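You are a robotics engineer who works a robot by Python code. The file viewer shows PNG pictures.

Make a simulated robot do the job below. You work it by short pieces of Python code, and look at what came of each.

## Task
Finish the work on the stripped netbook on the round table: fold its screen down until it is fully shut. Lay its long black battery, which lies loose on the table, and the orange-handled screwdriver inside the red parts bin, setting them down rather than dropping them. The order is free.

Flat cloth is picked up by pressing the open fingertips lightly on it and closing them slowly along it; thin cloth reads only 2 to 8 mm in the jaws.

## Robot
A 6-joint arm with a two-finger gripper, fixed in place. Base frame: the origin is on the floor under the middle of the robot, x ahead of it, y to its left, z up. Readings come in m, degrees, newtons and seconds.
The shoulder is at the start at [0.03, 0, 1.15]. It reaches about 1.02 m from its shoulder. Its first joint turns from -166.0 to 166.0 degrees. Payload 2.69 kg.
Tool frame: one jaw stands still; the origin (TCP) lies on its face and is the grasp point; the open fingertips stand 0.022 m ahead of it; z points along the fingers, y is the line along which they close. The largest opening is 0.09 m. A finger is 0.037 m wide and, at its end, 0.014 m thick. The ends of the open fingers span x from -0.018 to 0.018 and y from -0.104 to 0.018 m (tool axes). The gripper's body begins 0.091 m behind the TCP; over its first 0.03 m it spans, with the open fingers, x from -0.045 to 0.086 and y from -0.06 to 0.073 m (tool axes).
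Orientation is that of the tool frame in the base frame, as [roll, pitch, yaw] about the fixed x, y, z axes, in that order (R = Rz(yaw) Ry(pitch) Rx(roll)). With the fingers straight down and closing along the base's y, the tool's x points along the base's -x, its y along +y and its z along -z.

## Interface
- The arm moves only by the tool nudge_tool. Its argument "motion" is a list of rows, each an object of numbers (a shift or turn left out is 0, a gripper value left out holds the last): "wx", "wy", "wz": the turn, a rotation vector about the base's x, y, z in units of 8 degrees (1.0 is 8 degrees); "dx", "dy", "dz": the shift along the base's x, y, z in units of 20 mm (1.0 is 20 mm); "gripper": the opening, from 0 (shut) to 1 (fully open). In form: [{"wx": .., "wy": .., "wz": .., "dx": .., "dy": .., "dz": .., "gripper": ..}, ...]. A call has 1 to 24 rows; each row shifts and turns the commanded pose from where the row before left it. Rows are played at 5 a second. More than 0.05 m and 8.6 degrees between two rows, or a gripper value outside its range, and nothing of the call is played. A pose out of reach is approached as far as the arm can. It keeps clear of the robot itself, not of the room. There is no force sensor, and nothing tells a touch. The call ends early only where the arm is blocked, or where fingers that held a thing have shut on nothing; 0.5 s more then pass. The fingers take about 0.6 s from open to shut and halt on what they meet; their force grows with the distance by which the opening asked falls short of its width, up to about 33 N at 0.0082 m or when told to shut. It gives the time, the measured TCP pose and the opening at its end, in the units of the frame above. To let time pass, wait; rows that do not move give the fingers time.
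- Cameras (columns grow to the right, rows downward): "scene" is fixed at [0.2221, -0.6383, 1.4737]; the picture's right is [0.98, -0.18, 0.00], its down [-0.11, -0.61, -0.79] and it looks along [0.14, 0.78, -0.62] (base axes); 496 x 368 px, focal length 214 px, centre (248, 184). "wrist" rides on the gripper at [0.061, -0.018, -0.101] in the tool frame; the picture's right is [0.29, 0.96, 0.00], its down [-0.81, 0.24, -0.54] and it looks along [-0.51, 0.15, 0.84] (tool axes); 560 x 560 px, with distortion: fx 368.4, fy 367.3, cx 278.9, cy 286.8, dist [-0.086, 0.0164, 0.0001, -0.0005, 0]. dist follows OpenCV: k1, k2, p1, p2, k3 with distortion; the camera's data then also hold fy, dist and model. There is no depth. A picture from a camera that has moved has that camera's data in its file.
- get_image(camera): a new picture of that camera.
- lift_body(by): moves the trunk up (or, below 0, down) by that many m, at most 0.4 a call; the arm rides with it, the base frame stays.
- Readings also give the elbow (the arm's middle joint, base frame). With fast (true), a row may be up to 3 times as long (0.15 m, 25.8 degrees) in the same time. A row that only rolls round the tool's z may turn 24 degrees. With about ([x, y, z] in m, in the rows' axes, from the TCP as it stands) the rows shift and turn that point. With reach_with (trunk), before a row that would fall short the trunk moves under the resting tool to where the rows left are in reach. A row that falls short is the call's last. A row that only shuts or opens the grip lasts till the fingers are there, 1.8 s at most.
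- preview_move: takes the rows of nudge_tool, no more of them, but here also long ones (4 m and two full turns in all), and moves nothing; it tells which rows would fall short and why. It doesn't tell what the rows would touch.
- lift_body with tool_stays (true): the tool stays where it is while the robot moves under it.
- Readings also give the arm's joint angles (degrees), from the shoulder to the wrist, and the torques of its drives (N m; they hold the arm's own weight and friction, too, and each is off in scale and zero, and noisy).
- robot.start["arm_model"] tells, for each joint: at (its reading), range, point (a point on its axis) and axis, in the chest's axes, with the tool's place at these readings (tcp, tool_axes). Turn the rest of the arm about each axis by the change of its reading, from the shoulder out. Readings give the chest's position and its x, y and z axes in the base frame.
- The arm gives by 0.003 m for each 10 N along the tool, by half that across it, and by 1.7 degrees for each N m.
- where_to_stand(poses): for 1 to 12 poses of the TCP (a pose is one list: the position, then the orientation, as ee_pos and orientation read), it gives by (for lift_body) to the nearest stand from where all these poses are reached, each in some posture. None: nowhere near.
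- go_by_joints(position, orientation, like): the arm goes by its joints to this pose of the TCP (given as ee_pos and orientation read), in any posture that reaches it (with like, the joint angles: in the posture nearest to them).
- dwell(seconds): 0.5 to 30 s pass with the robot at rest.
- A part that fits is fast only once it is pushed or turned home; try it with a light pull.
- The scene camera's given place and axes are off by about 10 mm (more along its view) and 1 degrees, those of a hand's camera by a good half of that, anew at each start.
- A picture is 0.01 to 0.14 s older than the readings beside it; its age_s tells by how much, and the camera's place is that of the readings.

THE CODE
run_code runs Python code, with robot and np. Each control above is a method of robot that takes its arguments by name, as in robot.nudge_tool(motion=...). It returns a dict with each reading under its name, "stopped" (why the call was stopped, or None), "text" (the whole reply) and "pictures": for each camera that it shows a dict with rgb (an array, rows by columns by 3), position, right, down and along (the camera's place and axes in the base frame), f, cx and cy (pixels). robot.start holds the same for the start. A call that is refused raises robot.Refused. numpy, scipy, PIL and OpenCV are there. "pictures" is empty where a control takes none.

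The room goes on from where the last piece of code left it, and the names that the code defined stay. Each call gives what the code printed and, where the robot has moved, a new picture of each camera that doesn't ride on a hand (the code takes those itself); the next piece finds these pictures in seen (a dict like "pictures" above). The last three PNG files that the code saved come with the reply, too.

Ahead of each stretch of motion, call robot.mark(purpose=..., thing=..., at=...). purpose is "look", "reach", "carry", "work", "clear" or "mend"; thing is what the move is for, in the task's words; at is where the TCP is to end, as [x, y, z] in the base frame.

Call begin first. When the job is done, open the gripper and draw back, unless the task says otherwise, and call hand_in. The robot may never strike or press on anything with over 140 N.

Request:
begin()

```text
The code runs in /workdir/runs/start0.
clock: 0.0
ee_pos: [0.4409, 0.3154, 1.1348]
orientation: [-179.9, -0.1, 180.0]
grip_width: 0.0901
joint angles: [-37.6, 18.8, 0.0, 100.3, 0.0, 60.8, 37.6]
joint torques: [-1.32, -20.3, -0.43, -10.92, 0.05, -0.19, -0.11]
elbow: [0.1657, 0.0998, 1.5191]
trunk travel left (down, up): [-0.219, 0.321]
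chest position: [0.0016, 0.0015, 1.1488]
chest axes: [[1.0, -0.0004, -0.0023], [0.0004, 1.0, -0.0014], [0.0023, 0.0014, 1.0]]
at 0 s; pictures: scene
```

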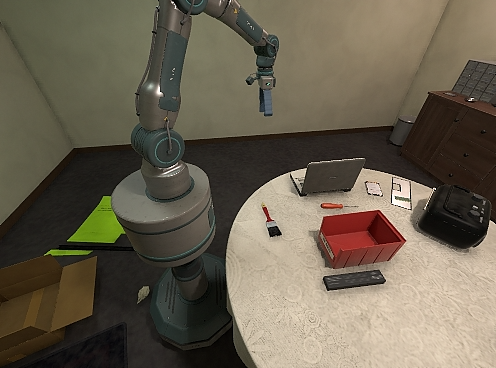

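```python
from PIL import Image
import cv2, json
st=robot.start
print({k:v for k,v in st.items() if k not in('pictures',)})
s=robot.get_image(camera='scene'); w=robot.get_image(camera='wrist')
print(s['text']); print(w['text'])
S0=s['pictures']['scene']; W0=w['pictures']['wrist']
print({k:v for k,v in S0.items() if k!='rgb'});print({k:v for k,v in W0.items() if k!='rgb'})
Image.fromarray(S0['rgb']).crop((230,130,496,330)).resize((1330,1000),Image.LANCZOS).save('s0.png')
Image.fromarray(W0['rgb']).resize((1120,1120),Image.LANCZOS).save('w0.png')
```

```text
{'stopped': None, 'text': 'clock: 0.0\nee_pos: [0.4409, 0.3154, 1.1348]\norientation: [-179.9, -0.1, 180.0]\ngrip_width: 0.0901\njoint angles: [-37.6, 18.8, 0.0, 100.3, 0.0, 60.8, 37.6]\njoint torques: [-1.32, -20.3, -0.43, -10.92, 0.05, -0.19, -0.11]\nelbow: [0.1657, 0.0998, 1.5191]\ntrunk travel left (down, up): [-0.219, 0.321]\nchest position: [0.0016, 0.0015, 1.1488]\nchest axes: [[1.0, -0.0004, -0.0023], [0.0004, 1.0, -0.0014], [0.0023, 0.0014, 1.0]]', 'clock': 0.0, 'ee_pos': [0.4409, 0.3154, 1.1348], 'orientation': [-179.9, -0.1, 180.0], 'grip_width': 0.0901, 'joint angles': [-37.6, 18.8, 0.0, 100.3, 0.0, 60.8, 37.6], 'joint torques': [-1.32, -20.3, -0.43, -10.92, 0.05, -0.19, -0.11], 'elbow': [0.1657, 0.0998, 1.5191], 'trunk travel left (down, up)': [-0.219, 0.321], 'chest position': [0.0016, 0.0015, 1.1488], 'chest axes': [[1.0, -0.0004, -0.0023], [0.0004, 1.0, -0.0014], [0.0023, 0.0014, 1.0]], 'arm_model': {'at': [-37.6, 18.82, 0.0, 100.29, -0.03, 60.82, 37.64], 'range': [[-164.0, 164.0], [-84.0, 118.0], [0.0, 0.0], [2.0, 147.0], [-164.0, 164.0], [-115.0, 115.0], [-172.0, 172.0]], 'point': [[0.0278, -0.0014, -0.1724], [0.0274, -0.0016, 0.0007], [0.0582, 0.0222, 0.116], [0.1599, 0.1005, 0.3723], [0.2581, 0.1761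, 0.3489], [0.4346, 0.312, 0.2256], [0.4349, 0.3122, 0.1556]], 'axis': [[0.0023, 0.0014, -1.0], [-0.6101, 0.7923, -0.0003], [0.0, 0.0, 0.0], [-0.6101, 0.7923, -0.0003], [0.6933, 0.5337, -0.4842], [-0.6103, 0.7922, -0.0008], [0.0036, 0.0018, -1.0]], 'slides': [False, False, False, False, False, False, False], 'tcp': [0.4355, 0.3125, -0.0123], 'tool_axes': [[-1.0, 0.0004, -0.0036], [0.0004, 1.0, 0.0018], [0.0036, 0.0018, -1.0]]}}
taken
taken
{'position': array([ 0.2221, -0.6383,  1.4737]), 'right': array([ 0.9837, -0.1795,  0.    ]), 'down': array([-0.1106, -0.6059, -0.7878]), 'along': array([ 0.1415,  0.775 , -0.6159]), 'f': 213.7, 'cx': 248.0, 'cy': 184.0, 'age_s': 0.034}
{'position': array([0.379 , 0.2965, 1.2352]), 'right': array([-2.882e-01,  9.575e-01,  5.000e-04]), 'down': array([0.8091, 0.2432, 0.5351]), 'along': array([ 0.5122,  0.1546, -0.8448]), 'f': 368.4, 'cx': 278.9, 'cy': 286.8, 'fy': 367.3, 'dist': array([-0.086 ,  0.0164,  0.0001, -0.0005,  0.    ]), 'model': 'radial', 'age_s': 0.044}
at 0 s; pictures: s0.png, w0.png
```

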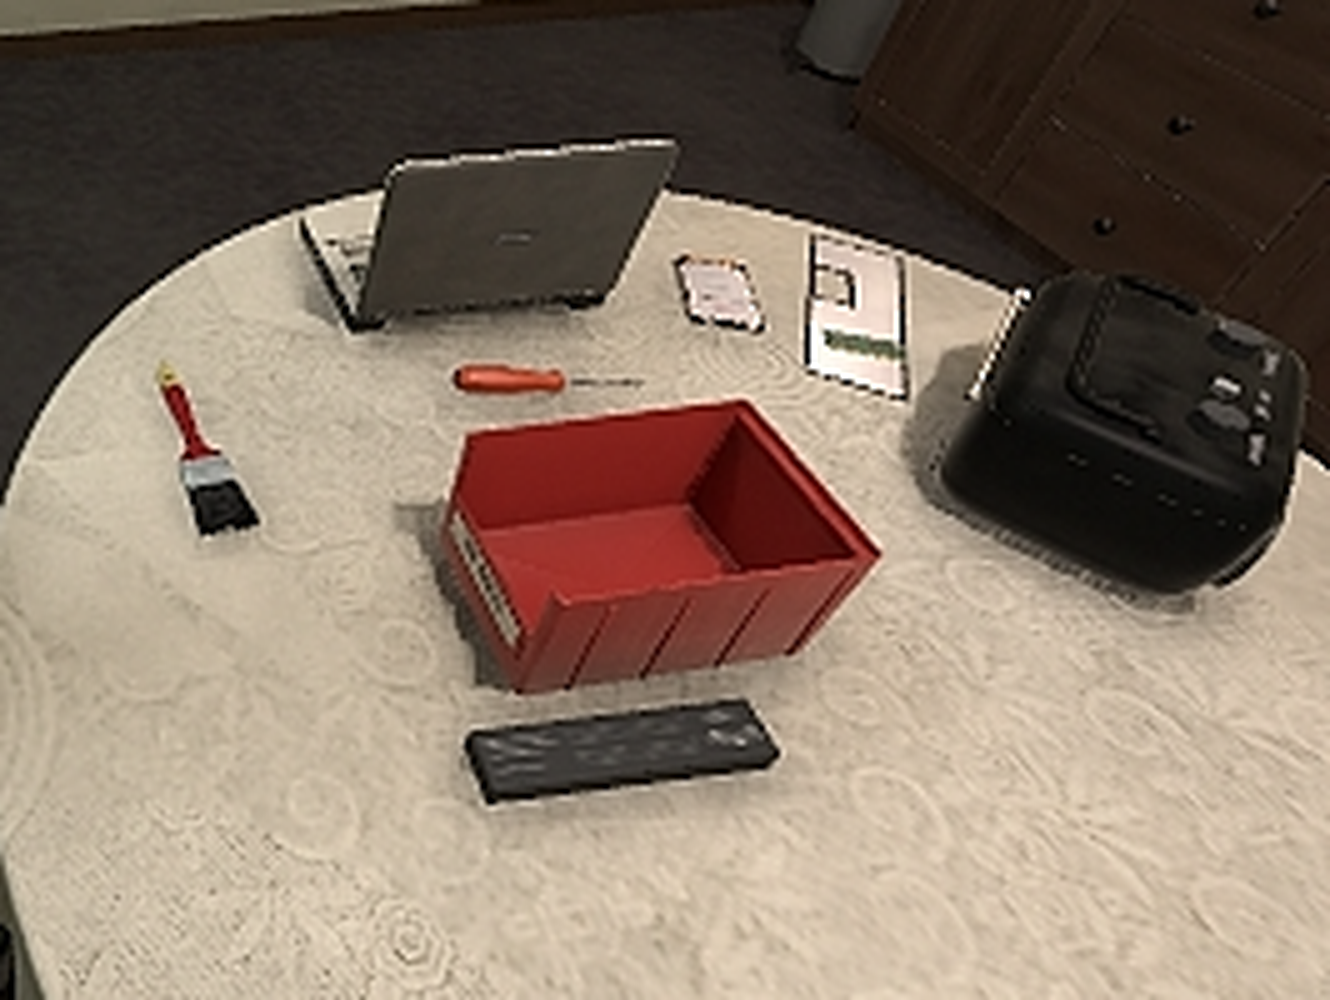

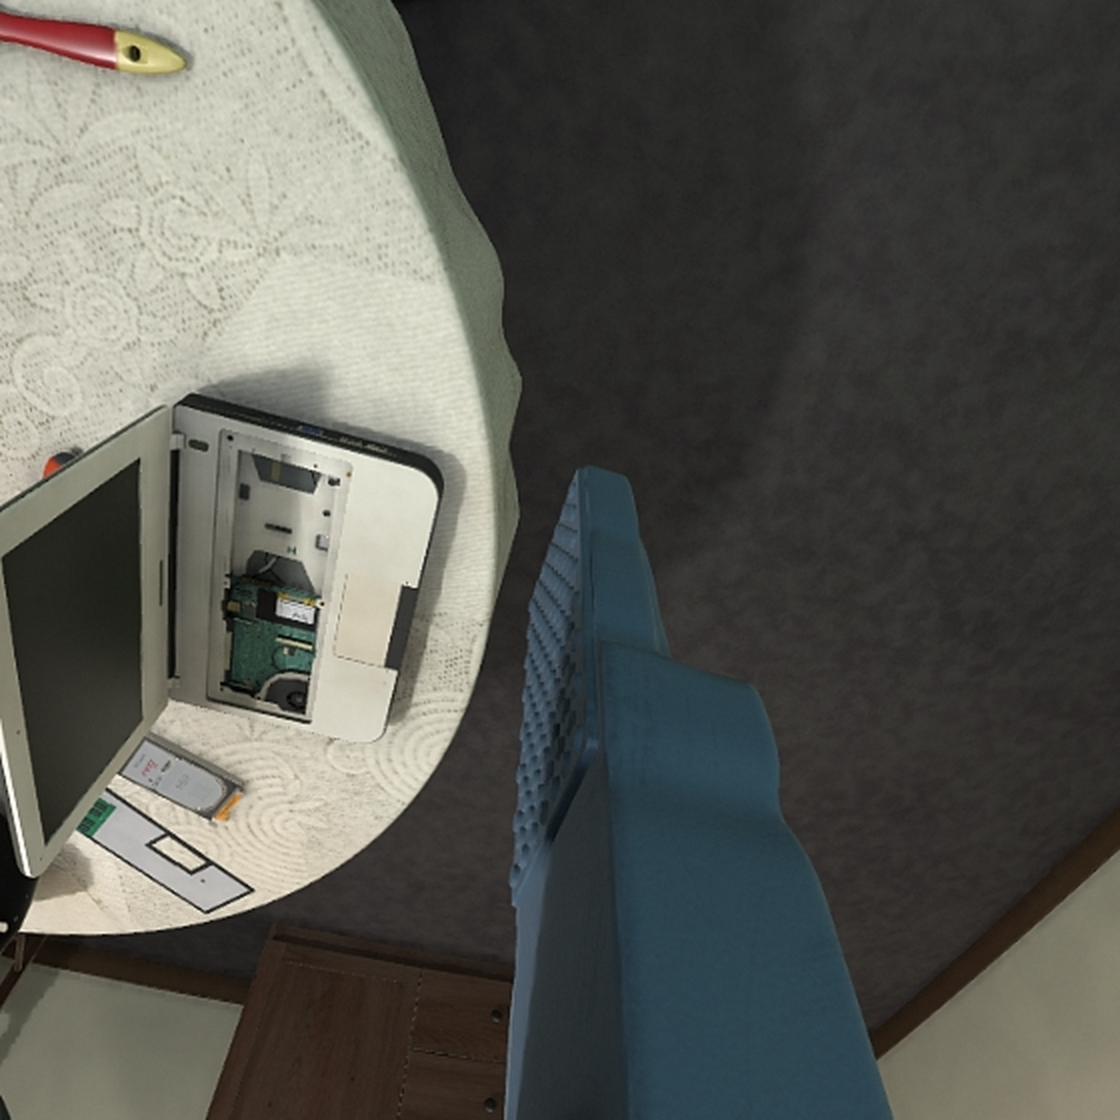

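```python
from scipy.spatial.transform import Rotation as Rot
from scipy.optimize import least_squares
np.set_printoptions(precision=4,suppress=True)
def Kd(P):
    K=np.array([[P['f'],0,P['cx']],[0,P.get('fy',P['f']),P['cy']],[0,0,1.]])
    return K,np.array(P.get('dist',np.zeros(5)),float)
def CR(P): return np.array([P['right'],P['down'],P['along']],float).T
def ray(P,uv):
    K,d=Kd(P); n=cv2.undistortPoints(np.array([[uv]],float),K,d)[0,0]
    r=CR(P)@np.array([n[0],n[1],1]); return np.array(P['position'],float),r/np.linalg.norm(r)
def onz(P,uv,z):
    o,r=ray(P,uv); return o+r*(z-o[2])/r[2]
def proj(P,X):
    K,d=Kd(P); X=np.atleast_2d(X).astype(float); c=(X-P['position'])@np.linalg.inv(CR(P)).T
    return cv2.projectPoints(c,np.zeros(3),np.zeros(3),K,d)[0][:,0]
def tri(obs):
    A=np.zeros((3,3));b=np.zeros(3)
    for P,uv in obs:
        o,r=ray(P,uv);M=np.eye(3)-np.outer(r,r);A+=M;b+=M@o
    X=np.linalg.solve(A,b)
    return X,[np.round(proj(P,X)[0]-uv,1) for P,uv in obs]
def zs(u,v,x0=230,y0=130,k=5): return ((u+.5)/k-.5+x0,(v+.5)/k-.5+y0)
def zw(u,v): return zs(u,v,0,0,2)
def crop(P,box,k,name):
    im=Image.fromarray(P['rgb']).crop(box); im.resize((im.width*k,im.height*k),Image.BICUBIC).save(name)
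for n,a,b in [('brush tip',(163,361),(186,65)),('cover c1',(811,233),(254,890)),('cover c2',(905,252),(208,912)),('hdd',(677,258),(245,788)),('hdd2',(745,255),(222,823)),('lid top far',(679,141),(28,880)),('base front near',(300,218),(443,472)),('base rear near',(352,322),(178,403)),('sd end',(455,378),(58,455))]:
    print(n,*tri([(S0,zs(*a)),(W0,zw(*b))]))
crop(S0,(280,145,380,220),12,'a.png');crop(S0,(305,195,415,300),11,'b.png')
```

```text
brush tip [0.415  0.0938 0.7737] [array([-2.1,  0.2]), array([-2.5,  9.4])]
cover c1 [1.1936 0.1799 0.7516] [array([-1.7,  1.8]), array([-1.1,  5.9])]
cover c2 [1.2677 0.1276 0.7499] [array([-2.2,  2.3]), array([-1.5,  7.2])]
hdd [1.0126 0.1624 0.7555] [array([-1.7,  1.6]), array([-1.4,  6.1])]
hdd2 [1.0752 0.1427 0.7614] [array([-2.3,  2.2]), array([-1.9,  8.1])]
lid top far [0.8853 0.0826 0.9646] [array([-1.7,  2.1]), array([-2.6,  8.9])]
base front near [0.6133 0.2807 0.7815] [array([-2.3,  1. ]), array([-3.1,  9.4])]
base rear near [0.6092 0.1026 0.7819] [array([-1.8,  0.8]), array([-2.1,  7. ])]
sd end [0.6771 0.0152 0.7746] [array([-2.1,  1.1]), array([-2.2,  7.4])]
at 0 s; pictures: a.png, b.png
```

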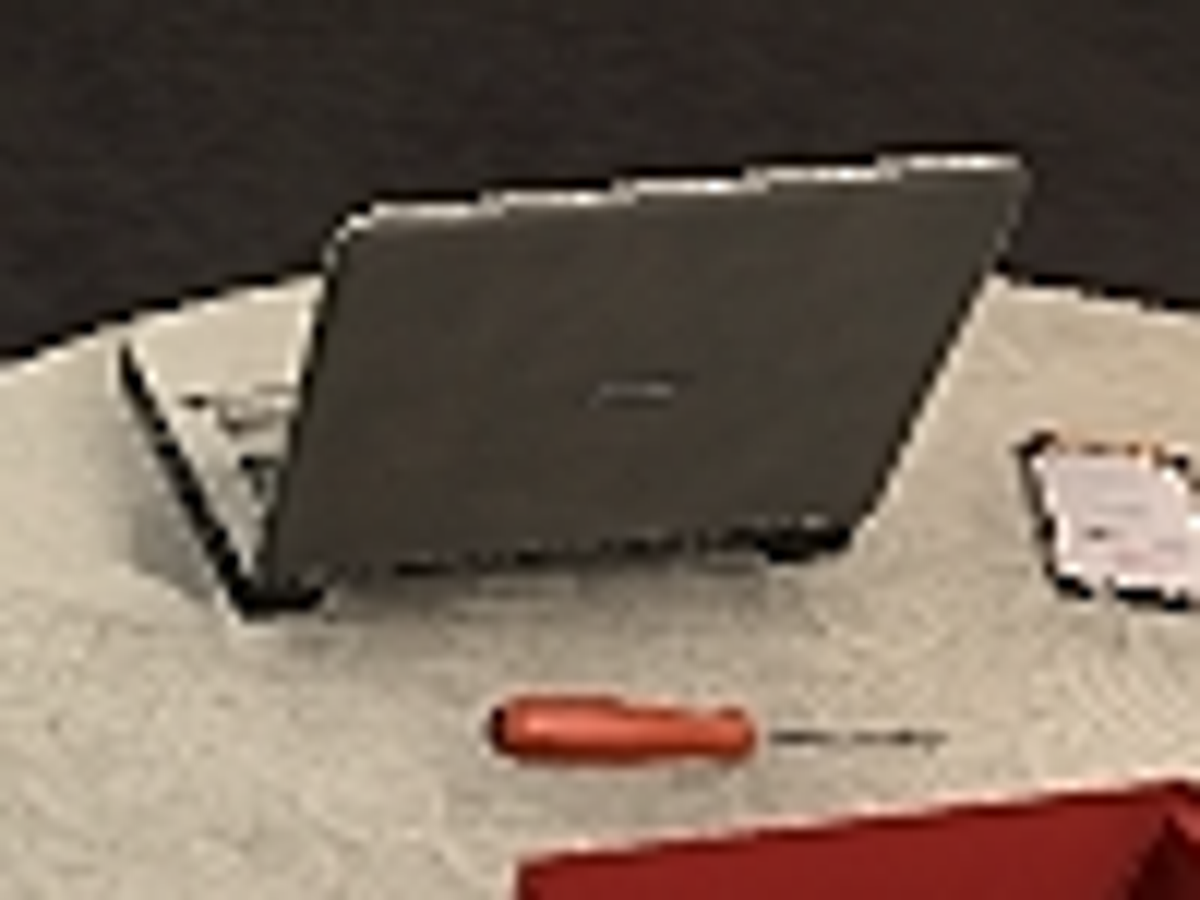

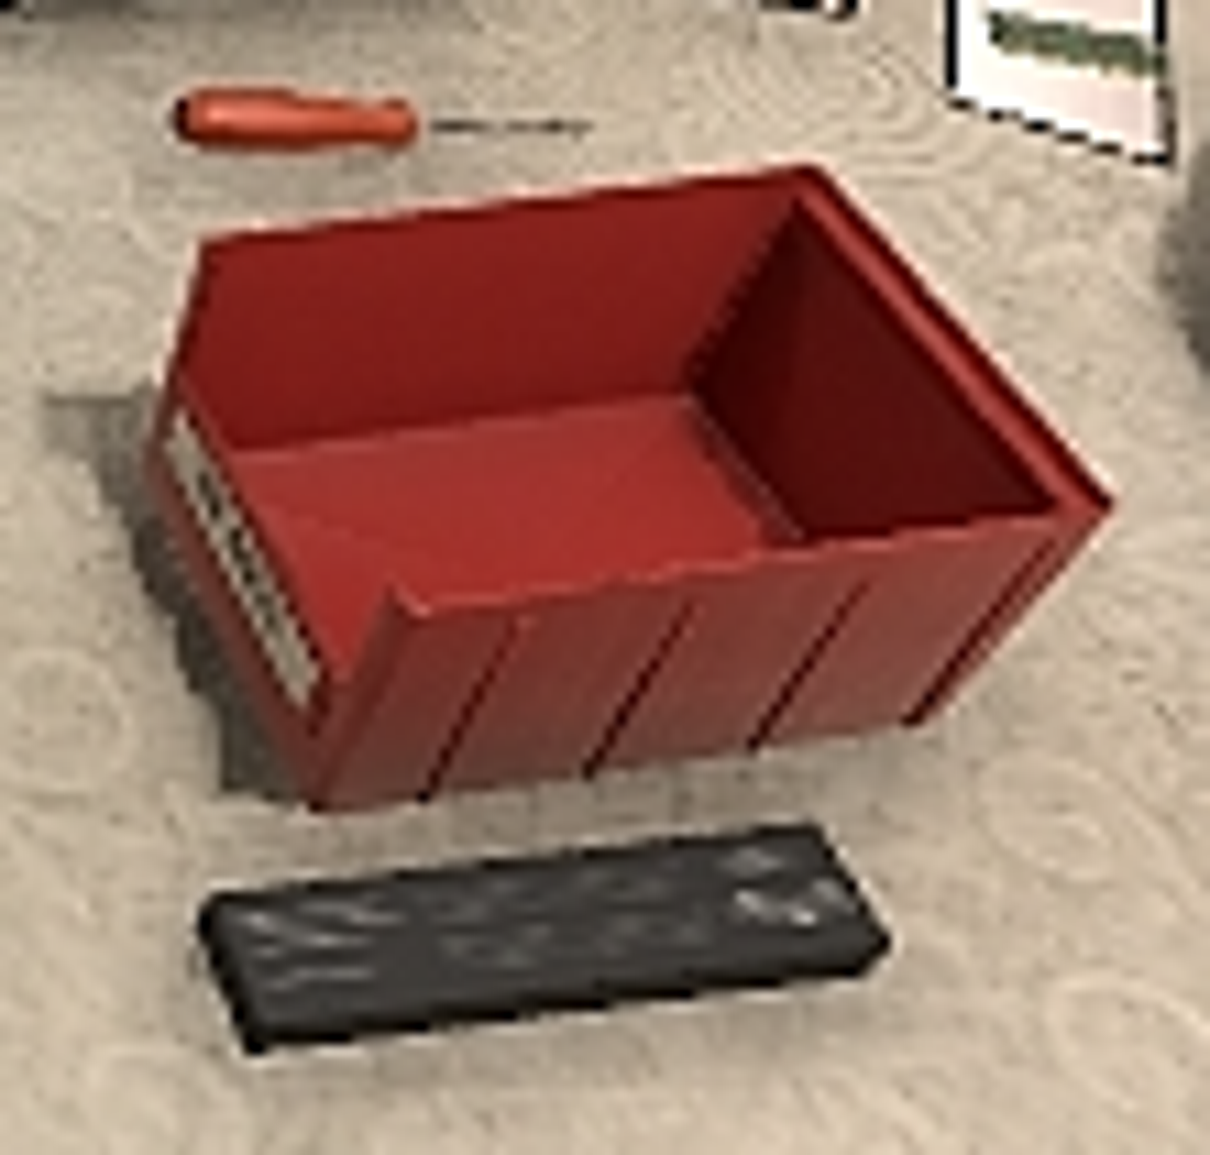

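```python
zb=lambda u,v: zs(u,v,305,195,11)
za=lambda u,v: zs(u,v,280,145,12)
zt=0.757
for n,uv,z in [('bin bot near front',(310,812),zt),('bin bot near back',(922,722),zt),('bin floor far back',(690,395),zt+.003),('bin bot far front',(145,460),zt),
 ('bat',(248,1055),zt),('bat',(872,975),zt),('bat top',(205,895),zt+.02),('bat top',(818,822),zt+.02),('bat top',(892,935),zt+.02),('sd end',(175,118),zt+.013),('sd neck',(420,125),zt+.012),('sd tip',(595,125),zt+.008)]:
    print(n,onz(S0,zb(*uv),z))
for h in (.09,.1,.11,.12,.13):
    print(h,[onz(S0,zb(*uv),zt+h) for uv in [(1113,503),(815,165),(205,243),(410,612)]])
for h in (.18,.2,.22):
    print(h,[onz(S0,za(*uv),zt+h) for uv in [(340,212),(1030,158)]])
print(proj(S0,[[0.4409, 0.3154, 1.1348],[0.4409, 0.3154, 1.1128],[0.4409, 0.2254, 1.1128]]))
crop(S0,(235,55,295,125),14,'a.png')
```

```text
bin bot near front [ 0.5993 -0.279   0.757 ]
bin bot near back [ 0.8201 -0.2858  0.757 ]
bin floor far back [ 0.8264 -0.1459  0.76  ]
bin bot far front [ 0.6078 -0.1351  0.757 ]
bat [ 0.5423 -0.3492  0.757 ]
bat [ 0.7444 -0.361   0.757 ]
bat top [ 0.5432 -0.309   0.777 ]
bat top [ 0.7463 -0.3213  0.777 ]
bat top [ 0.7443 -0.3587  0.777 ]
sd end [0.6924 0.0244 0.77  ]
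sd neck [0.7948 0.0023 0.769 ]
sd tip [ 0.8726 -0.0076  0.765 ]
0.09 [array([ 0.8603, -0.2707,  0.847 ]), array([ 0.8661, -0.1151,  0.847 ]), array([ 0.6228, -0.1111,  0.847 ]), array([ 0.615 , -0.2677,  0.847 ])]
0.1 [array([ 0.8501, -0.2766,  0.857 ]), array([ 0.8558, -0.1234,  0.857 ]), array([ 0.6164, -0.1195,  0.857 ]), array([ 0.6087, -0.2736,  0.857 ])]
0.11 [array([ 0.8399, -0.2824,  0.867 ]), array([ 0.8455, -0.1318,  0.867 ]), array([ 0.61  , -0.1279,  0.867 ]), array([ 0.6025, -0.2795,  0.867 ])]
0.12 [array([ 0.8297, -0.2883,  0.877 ]), array([ 0.8352, -0.1401,  0.877 ]), array([ 0.6036, -0.1363,  0.877 ]), array([ 0.5962, -0.2854,  0.877 ])]
0.13 [array([ 0.8195, -0.2941,  0.887 ]), array([ 0.825 , -0.1485,  0.887 ]), array([ 0.5972, -0.1448,  0.887 ]), array([ 0.5899, -0.2913,  0.887 ])]
0.18 [array([0.6514, 0.1499, 0.937 ]), array([0.9413, 0.1383, 0.937 ])]
0.2 [array([0.6354, 0.1205, 0.957 ]), array([0.9145, 0.1094, 0.957 ])]
0.22 [array([0.6194, 0.0911, 0.977 ]), array([0.8877, 0.0804, 0.977 ])]
[[257.597  110.85  ]
 [257.4658 115.5813]
 [261.9256 123.0395]]
at 0 s; pictures: a.png
```

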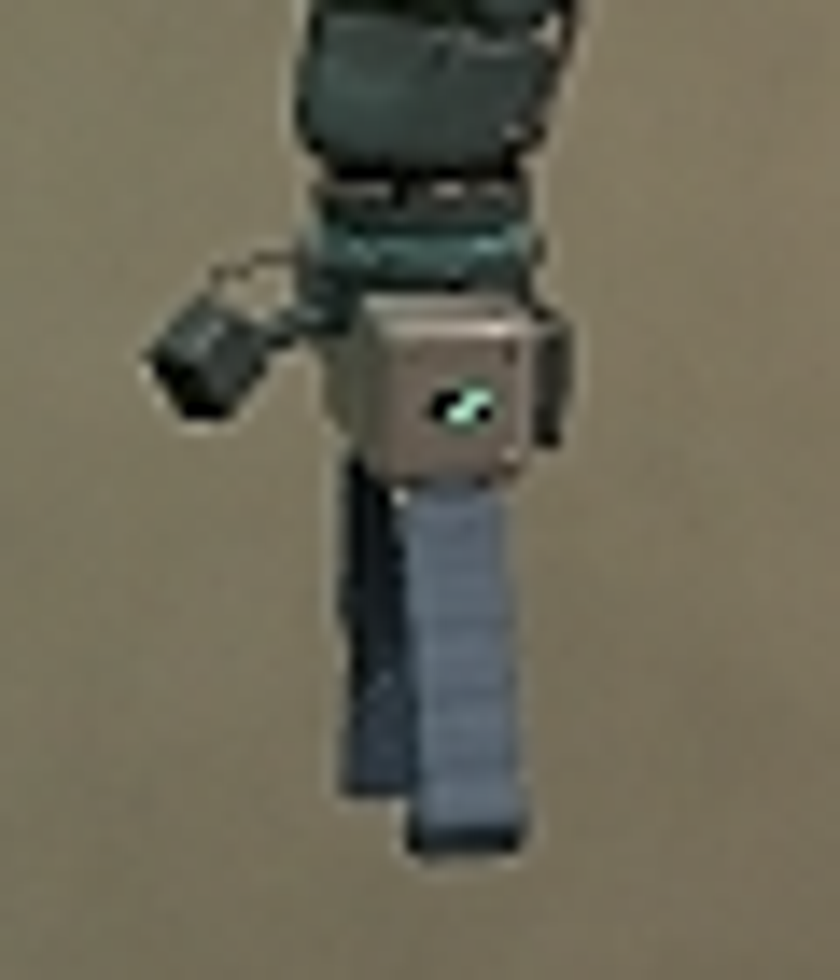

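```python
from scipy.spatial.transform import Slerp
from scipy.interpolate import PchipInterpolator
def Rof(r): return Rot.from_euler('xyz',r['orientation'],degrees=True)
RD=Rot.from_euler('xyz',[180,0,180],degrees=True)
def ori(yaw=0,tx=0,ty=0): # tx>0: fingers point toward +y
    return Rot.from_euler('z',yaw,degrees=True)*Rot.from_euler('y',ty,degrees=True)*Rot.from_euler('x',tx,degrees=True)*RD
cur=dict(p=np.array(st['ee_pos']),R=Rof(st),g=1.0); last=st
R0=Rof(st).as_matrix();p0=np.array(st['ee_pos'])
for uv in [(581,467),(628,476),(642,545),(668,655),(755,687),(780,820),(810,870),(885,1119),(595,740),(512,890)]:
    o,r=ray(W0,zw(*uv)); o=R0.T@(o-p0); r=R0.T@r
    print(uv,o+r*(0.0185-o[0])/r[0], o+r*(0.0-o[1])/r[1])
def rows_from(poses):
    p,R=cur['p'],cur['R'];rows=[]
    for q,Q,g in poses:
        d=(np.array(q)-p)/.02; w=np.degrees((Q*R.inv()).as_rotvec())/8
        rows.append(dict(dx=float(d[0]),dy=float(d[1]),dz=float(d[2]),wx=float(w[0]),wy=float(w[1]),wz=float(w[2]),gripper=float(np.clip(g,0,1))))
        p,R=np.array(q),Q
    return rows
def path(wps,step=.03,dang=6,ease=True):
    P=[cur['p']]+[np.array(w[0],float) for w in wps];Rs=[cur['R']]+[w[1] for w in wps];G=[cur['g']]+[w[2] for w in wps]
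    s=[0]
    for i in range(1,len(P)):
        s.append(s[-1]+max(np.linalg.norm(P[i]-P[i-1])/step,np.degrees((Rs[i]*Rs[i-1].inv()).magnitude())/dang,1e-3))
    s=np.array(s);f=PchipInterpolator(s,np.array(P));fr=PchipInterpolator(s,np.array([(r*Rs[0].inv()).as_rotvec() for r in Rs]))
    n=int(np.ceil(s[-1]+(1 if ease else 0)));v=np.ones(n)
    if ease and n>=3: v[0]=v[-1]=.5
    t=np.cumsum(v)/v.sum()*s[-1]
    return [(f(x),Rot.from_rotvec(fr(x))*Rs[0],np.interp(x,s,G)) for x in t]
def play(poses,**kw):
    global last
    for i in range(0,len(poses),24):
        ch=poses[i:i+24]
        last=robot.nudge_tool(motion=rows_from(ch),**kw)
        cur.update(p=np.array(ch[-1][0],float),R=ch[-1][1],g=ch[-1][2])
        if last['stopped']:
            print('STOPPED',last['text']);cur.update(p=np.array(last['ee_pos']),R=Rof(last));break
    print('t',last['clock'],'cmd',cur['p'],'meas',last['ee_pos'],last['orientation'],'grip',last['grip_width'],'\n q',last['joint angles'],'tau',last['joint torques'])
    return last
views=[dict(P=W0,p=p0,R=R0,g=1.0)]
def snap(name='w.png'):
    P=robot.get_image(camera='wrist')['pictures']['wrist']
    views.append(dict(P=P,p=np.array(last['ee_pos']),R=Rof(last).as_matrix(),g=last['grip_width']))
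    Image.fromarray(P['rgb']).resize((1120,1120),Image.LANCZOS).save(name);print('view',len(views)-1);return P
ps=path([((.58,.10,1.11),ori(0,0),1),((.70,.0,1.06),ori(-2,12),1),((.745,.02,.96),ori(-2,25),0)])
print(len(ps));print(robot.preview_move(motion=rows_from(ps))['text'])
e=lambda R:list(R.as_euler('xyz',degrees=True))
print(robot.where_to_stand(poses=[[.75,.27,.81]+e(ori()),[.74,.03,.78]+e(ori(-10)),[.64,-.31,.78]+e(ori(-3)),[.72,-.2,.78]+e(ori(-3)),[.745,.02,.96]+e(ori(-2,25))])['text'])
```

```text
(581, 467) [ 0.0185 -0.0021  0.0036] [0.013  0.     0.0168]
(628, 476) [0.0185 0.0056 0.0052] [ 0.0284 -0.     -0.0188]
(642, 545) [ 0.0185  0.0057 -0.0163] [ 0.0286  0.     -0.0357]
(668, 655) [ 0.0185  0.0063 -0.0392] [ 0.0293  0.     -0.0544]
(755, 687) [ 0.0185  0.016  -0.0413] [ 0.0384  0.     -0.0681]
(780, 820) [ 0.0185  0.014  -0.0592] [ 0.0369  0.     -0.0766]
(810, 870) [ 0.0185  0.0155 -0.064 ] [ 0.038   0.     -0.0802]
(885, 1119) [ 0.0185  0.0152 -0.0823] [ 0.0379  0.     -0.0903]
(595, 740) [ 0.0185 -0.0025 -0.0542] [ 0.0118  0.     -0.0471]
(512, 890) [ 0.0185 -0.0092 -0.0703] [-0.022   0.     -0.0424]
19
every row is in reach
by: None
at 0 s; pictures: scene
```

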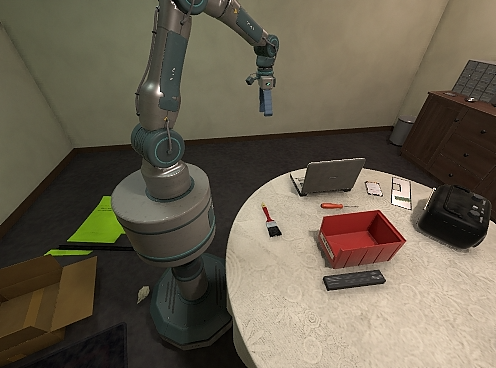

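```python
for p,yaw,tx in [([.75,.27,.81],0,0),([.72,.26,.81],0,0),([.74,.03,.78],-10,0),([.64,-.31,.78],-3,0),([.72,-.2,.78],-3,0),([.72,-.2,.93],-3,0),([.745,.02,.96],-2,25)]:
    print(p,[ (ty,robot.where_to_stand(poses=[p+e(ori(yaw,tx,ty))])['by']) for ty in (0,-5,-10,-15)])
print(ori(0,0,-10).as_matrix()[:,2],ori(0,25,0).as_matrix()[:,2])
crop(W0,(230,215,400,470),5,'a.png')
```

```text
[0.75, 0.27, 0.81] [(0, None), (-5, None), (-10, -0.1), (-15, -0.1)]
[0.72, 0.26, 0.81] [(0, -0.1), (-5, -0.1), (-10, -0.1), (-15, -0.1)]
[0.74, 0.03, 0.78] [(0, -0.1), (-5, -0.1), (-10, -0.1), (-15, -0.1)]
[0.64, -0.31, 0.78] [(0, -0.1), (-5, -0.1), (-10, -0.1), (-15, -0.1)]
[0.72, -0.2, 0.78] [(0, -0.1), (-5, -0.1), (-10, -0.1), (-15, -0.1)]
[0.72, -0.2, 0.93] [(0, 0.0), (-5, 0.0), (-10, 0.0), (-15, 0.0)]
[0.745, 0.02, 0.96] [(0, 0.0), (-5, 0.0), (-10, 0.0), (-15, 0.0)]
[ 0.1736  0.     -0.9848] [ 0.      0.4226 -0.9063]
at 0 s; pictures: scene, a.png
```

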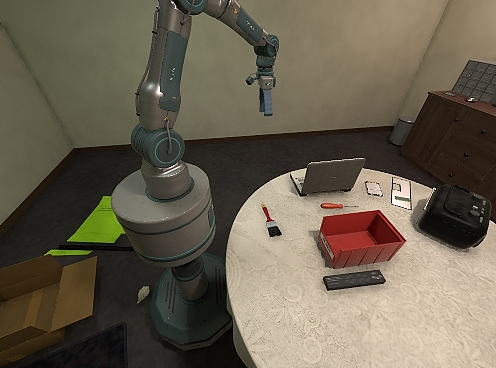

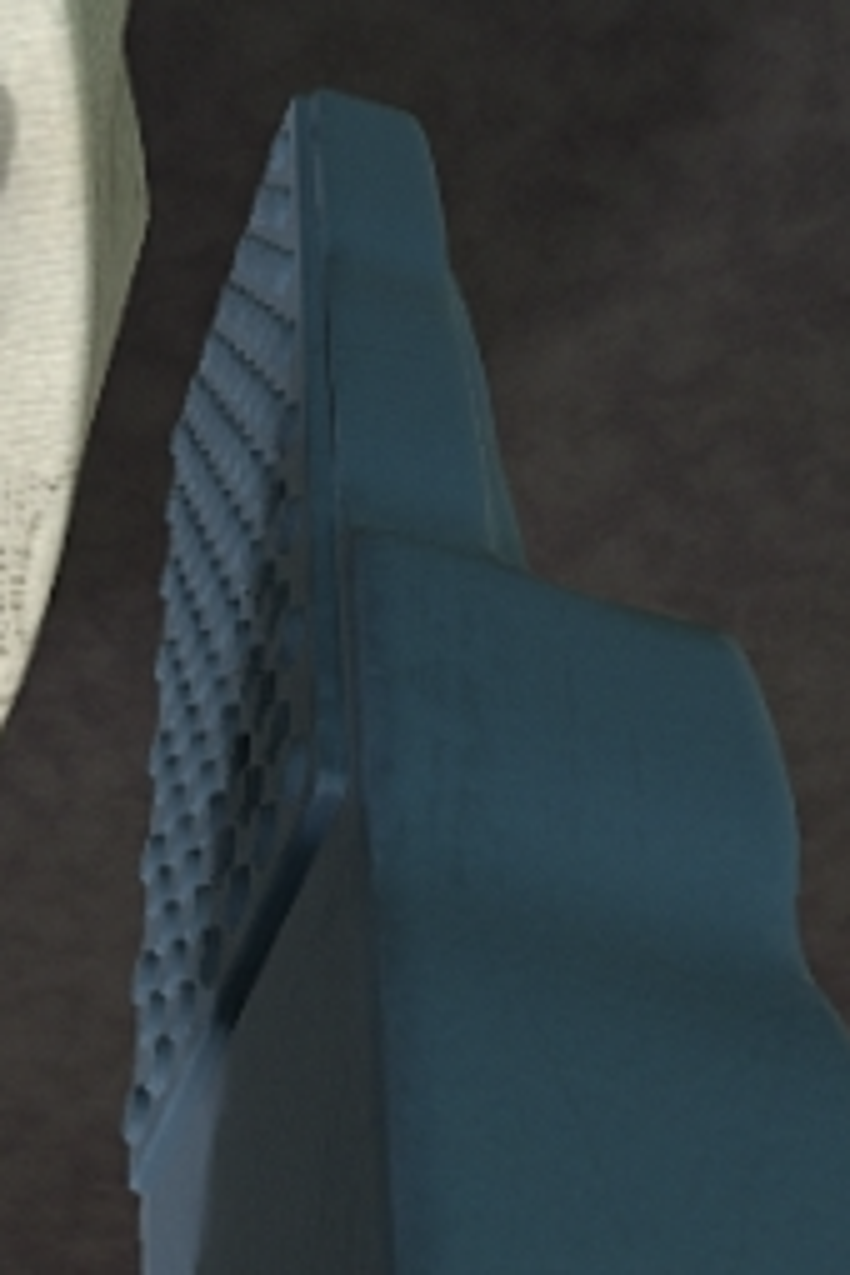

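```python
ps=[((.58,.10,1.11),ori(0,0),1),((.73,.02,.96),ori(-2,25),0),((.73,.2,.92),ori(-2,12),0),((.73,.26,.81),ori(-2,0,-5),0),((.73,.15,.88),ori(-2,0),0),((.74,.03,.78),ori(-10),0),((.74,.03,.93),ori(-10),0),((.72,-.2,.93),ori(-3),0),((.72,-.2,.78),ori(-3),0),((.64,-.31,.78),ori(-3),0)]
print(robot.preview_move(motion=rows_from(ps))['text'])
```

```text
every row is in reach
at 0 s; pictures: scene
```

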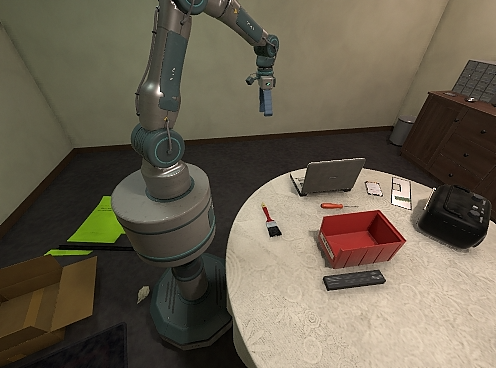

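```python
robot.mark(purpose='reach',thing="netbook's screen",at=[.73,.03,.96])
play(path([((.56,.11,1.10),ori(-1,4),1)],step=.035))
W1=snap()
```

```text
t 2.3 cmd [0.56 0.11 1.1 ] meas [0.5593, 0.1109, 1.099] [176.2, 0.1, 179.1] grip 0.0901 
 q [-10.1, 23.5, 0.0, 99.1, 4.4, 56.6, 8.6] tau [-1.71, -22.18, 0.17, -11.1, -0.1, -0.2, -0.08]
view 1
at 2 s; pictures: scene, w.png
```

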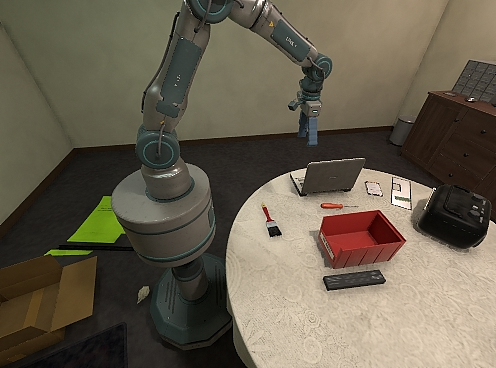

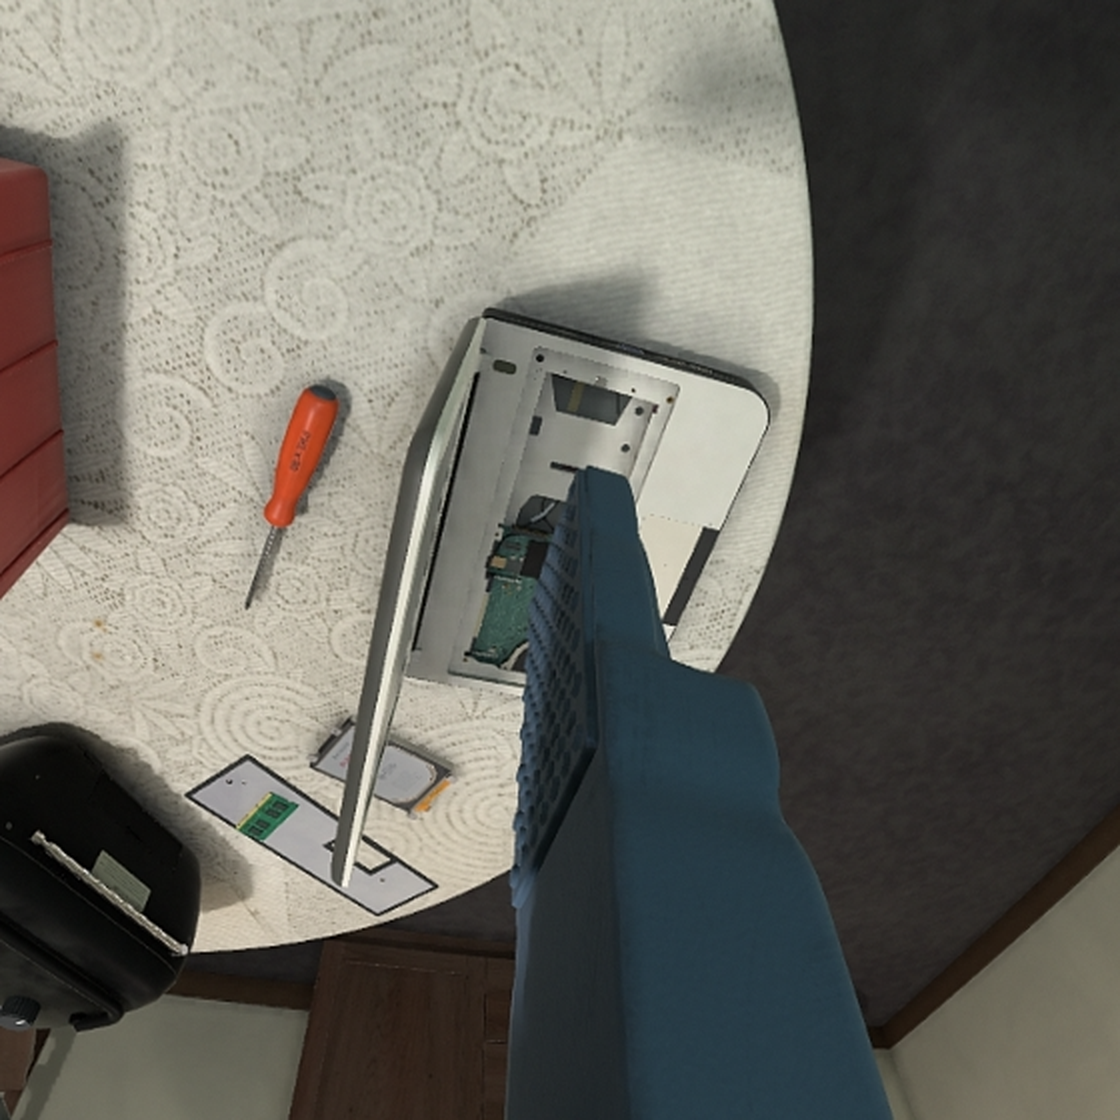

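```python
S1=seen['scene']
cal=np.zeros(13);cal[12]=.757
def WV(i,c=None):
    c=cal if c is None else c
    v=views[i];P=dict(v['P']);R=v['R']
    M=R@Rot.from_rotvec(c[3:6]).as_matrix()@R.T@CR(P)
    P['position']=P['position']+R@c[:3];P['right'],P['down'],P['along']=M.T;return P
def SV(S=None,c=None):
    c=cal if c is None else c
    P=dict(S0 if S is None else S);M=Rot.from_rotvec(c[9:12]).as_matrix()@CR(P)
    P['position']=P['position']+c[6:9];P['right'],P['down'],P['along']=M.T;return P
def ortho(P,z,box=(.3,1.1,-.45,.4),res=.001):
    xs=np.arange(box[0],box[1],res);ys=np.arange(box[3],box[2],-res)
    X,Y=np.meshgrid(xs,ys);pts=np.c_[X.ravel(),Y.ravel(),np.full(X.size,z)]
    c=(pts-P['position'])@np.linalg.inv(CR(P)).T;K,d=Kd(P)
    a=c[:,0]/c[:,2];b=c[:,1]/c[:,2];r2=a*a+b*b;f=1+d[0]*r2+d[1]*r2*r2
    u=K[0,0]*(a*f+2*d[2]*a*b+d[3]*(r2+2*a*a))+K[0,2];v=K[1,1]*(b*f+d[2]*(r2+2*b*b)+2*d[3]*a*b)+K[1,2]
    bad=(c[:,2]<=0)|(r2>3);u[bad]=-9;v[bad]=-9
    u=u.reshape(X.shape).astype('f4');v=v.reshape(X.shape).astype('f4')
    return cv2.remap(P['rgb'],u,v,cv2.INTER_CUBIC),u,v
def onzs(P,uv,z):
    K,d=Kd(P);n=cv2.undistortPoints(np.array(uv,float).reshape(-1,1,2),K,d)[:,0]
    r=np.c_[n,np.ones(len(n))]@CR(P).T;o=P['position'];return o+r*((z-o[2])/r[:,2])[:,None]
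def match(i,j,h=18,sr=14,thr=.6):
    out=[];O=[]
    for k in (i,j):
        im,u,v=ortho(WV(k),cal[12]);g=cv2.cvtColor(im,cv2.COLOR_RGB2GRAY).astype('f4')
        hsv=cv2.cvtColor(cv2.GaussianBlur(im,(0,0),2),cv2.COLOR_RGB2HSV)
        ok=(hsv[...,2]>95)&(hsv[...,1]<60)
        O.append((cv2.GaussianBlur(g,(0,0),1)-cv2.GaussianBlur(g,(0,0),5),ok))
    H,Wd=O[0][0].shape;m=h+sr
    for y in range(m,H-m,24):
        for x in range(m,Wd-m,24):
            X=.3+x*.001;Y=.4-y*.001
            if .58<X<.95 and .06<Y<.32: continue
            if not(O[0][1][y-h:y+h+1,x-h:x+h+1].all() and O[1][1][y-h-4:y+h+5,x-h-4:x+h+5].all()):continue
            r=cv2.matchTemplate(O[1][0][y-m:y+m+1,x-m:x+m+1],O[0][0][y-h:y+h+1,x-h:x+h+1],cv2.TM_CCOEFF_NORMED)
            b,a=np.unravel_index(r.argmax(),r.shape)
            if r.max()<thr or min(a,b)==0 or max(a,b)==2*sr:continue
            da=.5*(r[b,a-1]-r[b,a+1])/(r[b,a-1]-2*r[b,a]+r[b,a+1]);db=.5*(r[b-1,a]-r[b+1,a])/(r[b-1,a]-2*r[b,a]+r[b+1,a])
            out.append(np.r_[proj(WV(i),[X,Y,cal[12]])[0],proj(WV(j),[X+(a+da-sr)*.001,Y-(b+db-sr)*.001,cal[12]])[0]])
    return np.array(out)
M={(0,1):match(0,1)};print(len(M[0,1]))
for z in (.745,.75,.755,.76,.765,.77):
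    d=onzs(WV(0),M[0,1][:,:2],z)-onzs(WV(1),M[0,1][:,2:],z);print(z,np.median(d,0),d.std(0))
crop(S1,(275,85,335,155),14,'a.png');crop(S0,(355,168,425,218),16,'b.png')
```

```text
56
0.745 [ 0.0006 -0.002   0.    ] [0.0008 0.0007 0.    ]
0.75 [-0.0006  0.0002  0.    ] [0.0007 0.0006 0.    ]
0.755 [-0.0017  0.0024  0.    ] [0.0005 0.0006 0.    ]
0.76 [-0.0029  0.0046  0.    ] [0.0004 0.0005 0.    ]
0.765 [-0.0041  0.0067  0.    ] [0.0003 0.0005 0.    ]
0.77 [-0.0053  0.0089  0.    ] [0.0002 0.0004 0.    ]
at 2 s; pictures: a.png, b.png
```

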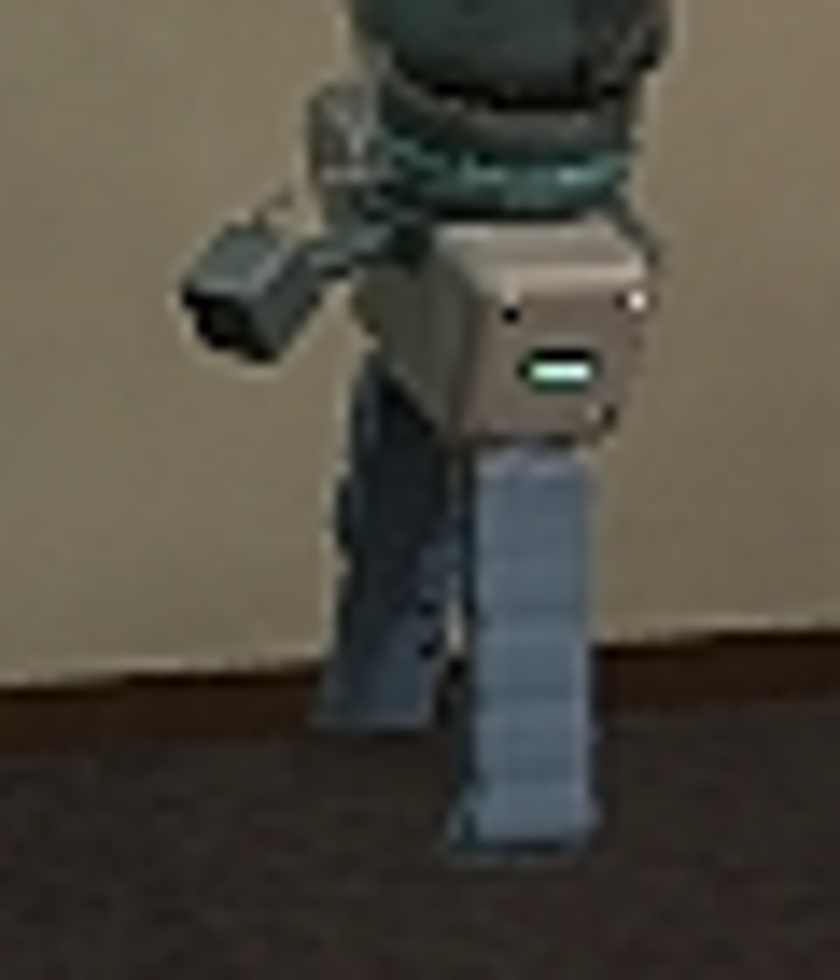

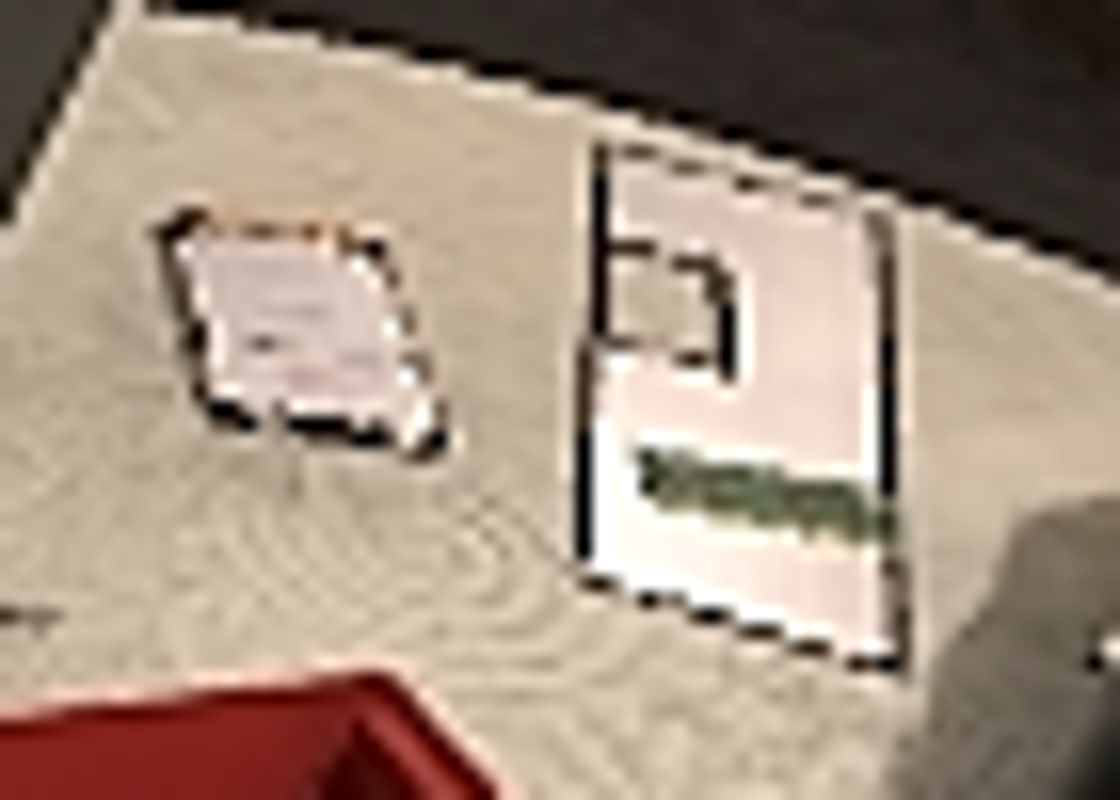

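```python
dv={}
def WV(i,c=None,d=None):
    c=cal if c is None else c; d=dv.get(i,np.zeros(6)) if d is None else d
    v=views[i];P=dict(v['P']);R=v['R'];D=Rot.from_rotvec(d[3:]).as_matrix()
    Mx=D@R@Rot.from_rotvec(c[3:6]).as_matrix()@R.T@CR(P)
    P['position']=v['p']+d[:3]+D@(P['position']+R@c[:3]-v['p']);P['right'],P['down'],P['along']=Mx.T;return P
zc=lambda u,v: zs(u,v,355,168,16)
pts={'cov1':{'s':zc(595,140),0:zw(254,890),1:zw(438,886)},'cov2':{'s':zc(890,205),0:zw(208,912),1:zw(379,915)},
'cov3':{'s':zc(578,580),1:zw(248,755)},'cov4':{'s':zc(908,672),1:zw(185,795)},
'brush':{'s':zs(163,361),0:zw(186,65)},'sdtip':{'s':za(948,738),1:zw(247,609)},'sdneck':{'s':za(757,736),1:zw(277,524)},
'screw1':{0:zw(230,437),1:zw(540,358)},'screw2':{0:zw(349,474),1:zw(669.5,400)},'btn':{0:zw(198,444),1:zw(504,366)},
'tp1':{0:zw(402,586),1:zw(704,527)},'tp2':{0:zw(385,667),1:zw(663,623)},'kb':{0:zw(207,699),1:zw(448,674)},
'lidfar':{'s':za(1022,158),0:zw(24,876),1:zw(345,886)},'baserear':{0:zw(176,405),1:zw(484,316),'s':za(250,590)}}
tips=[(0,zs(385,797,235,55,14)),(1,zs(372,727,275,85,14))]
def BA():
    global cal,XP
    names=list(pts);n=len(views)
    X0=[tri([((SV() if k=='s' else WV(k)),uv) for k,uv in pts[a].items()])[0] for a in names]
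    def res(x):
        c=x[:13];d=x[13:13+6*n].reshape(n,6);X=x[13+6*n:].reshape(-1,3)
        Ws=[WV(i,c,d[i]) for i in range(n)];S=SV(None,c)
        r=[c[:3]/.006,c[3:6]/.01,c[6:9]/.012,c[9:12]/.018,(d[:,:3]/.0007).ravel(),(d[:,3:]/.002).ravel()]
        for (i,j),m in M.items():
            if len(m): r.append(((onzs(Ws[i],m[:,:2],c[12])-onzs(Ws[j],m[:,2:],c[12]))[:,:2]/(.0005*max(1,np.sqrt(len(m)/40)))).ravel())
        for a,Xa in zip(names,X):
            for k,uv in pts[a].items(): r.append((proj(S if k=='s' else Ws[k],Xa)[0]-uv)/(.6 if k=='s' else .8))
            if a.startswith('cov'): r.append([(Xa[2]-c[12]-.002)/.002])
            if a.startswith('T'): r.append([(Xa[2]-c[12])/.001])
        for i,uv in tips: r.append((proj(S,views[i]['p']+views[i]['R']@[0,0,.022])[0]-uv)/.7)
        W=WV(0,c,np.zeros(6))
        r.append((proj(W,p0+R0@[.018,0,.022])[0]-zs(293,97,230,215,5))/4);r.append((proj(W,p0+R0@[-.018,0,.022])[0]-zs(172,430,230,215,5))/4)
        return np.concatenate(r)
    x0=np.r_[cal,np.concatenate([dv.get(i,np.zeros(6)) for i in range(n)]),np.ravel(X0)]
    s=least_squares(res,x0,loss='soft_l1',x_scale=.005,max_nfev=30)
    cal=s.x[:13]
    for i in range(n): dv[i]=s.x[13+6*i:19+6*i]
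    XP=dict(zip(names,s.x[13+6*n:].reshape(-1,3)))
    print('cost',s.cost,len(s.fun),'cal',cal,'\nsd',np.sqrt(np.diag(np.linalg.inv(s.jac.T@s.jac)))[:13],'tail',s.fun[-8:])
    for a in names: print(a,XP[a],[np.round(proj(SV() if k=='s' else WV(k),XP[a])[0]-uv,1).tolist() for k,uv in pts[a].items()])
BA()
print('lid near top',tri([(SV(),za(345,215)),(WV(1),zw(425,450))]))
print('lid near bottom',tri([(WV(0),zw(166,405)),(WV(1),zw(481,318))]))
print('base front',onz(WV(1),zw(718,530),XP['tp1'][2]),onz(WV(0),zw(399,670),XP['tp1'][2]))
```

```text
cost 10.10319550650982 216 cal [ 0.0047  0.0008  0.0015  0.0067 -0.0042 -0.0013 -0.0028  0.0052 -0.0006
 -0.0182  0.0034  0.0179  0.7507] 
sd [0.0028 0.0015 0.0038 0.0029 0.0028 0.0042 0.0072 0.009  0.0078 0.0088
 0.0055 0.0075 0.004 ] tail [ 0.2153  0.0666  0.143   0.3686  0.5458 -1.8153 -0.2277  1.3416]
cov1 [1.1688 0.1789 0.753 ] [[0.3, 0.0], [-0.1, -0.1], [0.3, -0.2]]
cov2 [1.2376 0.1278 0.752 ] [[-0.4, 0.4], [-0.4, 0.5], [0.2, 0.1]]
cov3 [ 1.0157 -0.0157  0.7525] [[0.1, -0.2], [-0.0, -0.1]]
cov4 [ 1.0822 -0.0686  0.7532] [[0.1, 0.2], [0.1, -0.1]]
brush [0.4038 0.0878 0.7609] [[-0.5, 0.0], [-0.1, 0.1]]
sdtip [ 0.8427 -0.019   0.769 ] [[0.5, -0.3], [0.1, -0.3]]
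sdneck [ 0.7699 -0.0042  0.7653] [[0.0, -0.0], [0.0, -0.0]]
screw1 [0.6155 0.135  0.7736] [[0.0, 0.1], [-0.0, -0.1]]
screw2 [0.6199 0.2175 0.7733] [[0.0, 0.2], [-0.0, -0.2]]
btn [0.624  0.1156 0.7787] [[-0.0, -0.0], [0.0, 0.0]]
tp1 [0.6956 0.2697 0.7794] [[-0.0, -0.3], [0.0, 0.3]]
tp2 [0.7769 0.2706 0.7802] [[0.0, 0.0], [-0.0, -0.0]]
kb [0.8608 0.1305 0.7785] [[0.0, 0.4], [-0.0, -0.3]]
lidfar [0.858  0.0857 0.9649] [[-1.2, -0.2], [0.7, -0.2], [-0.9, 0.3]]
baserear [0.6003 0.0984 0.7756] [[-0.1, -0.8], [0.1, 0.5], [0.2, -0.0]]
lid near top (array([0.599 , 0.0839, 0.9676]), [array([ 0.1, -0. ]), array([ 0.2, -0.6])])
lid near bottom (array([0.5986, 0.0964, 0.7854]), [array([0.1, 0.2]), array([-0.1, -0.3])])
base front [0.695  0.2796 0.7794] [0.7773 0.2819 0.7794]
at 2 s; pictures: none, as the robot has not moved
```

```python
print([onz(WV(1),zw(*uv),.96) for uv in [(398,520),(372,670),(346,800)]],[onz(WV(1),zw(*uv),.967) for uv in [(434,520),(404,670),(371,800)]])
robot.mark(purpose='reach',thing="netbook's screen",at=[.725,.04,.958])
play(path([((.67,.045,1.03),ori(0,17),.4),((.725,.04,.958),ori(0,25),0)],step=.035))
W2=snap()
```

```text
[array([0.6328, 0.0793, 0.96  ]), array([0.7068, 0.0802, 0.96  ]), array([0.7928, 0.0792, 0.96  ])] [array([0.6256, 0.0918, 0.967 ]), array([0.6975, 0.093 , 0.967 ]), array([0.7812, 0.0908, 0.967 ])]
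t 5.2 cmd [0.725 0.04  0.958] meas [0.725, 0.0392, 0.9569] [155.1, 0.1, -180.0] grip 0.0 
 q [4.9, 55.4, 0.0, 67.8, 28.6, 61.9, -19.8] tau [-0.74, -31.13, -0.2, -10.71, 0.57, 0.25, -0.12]
view 2
at 5 s; pictures: scene, w.png
```

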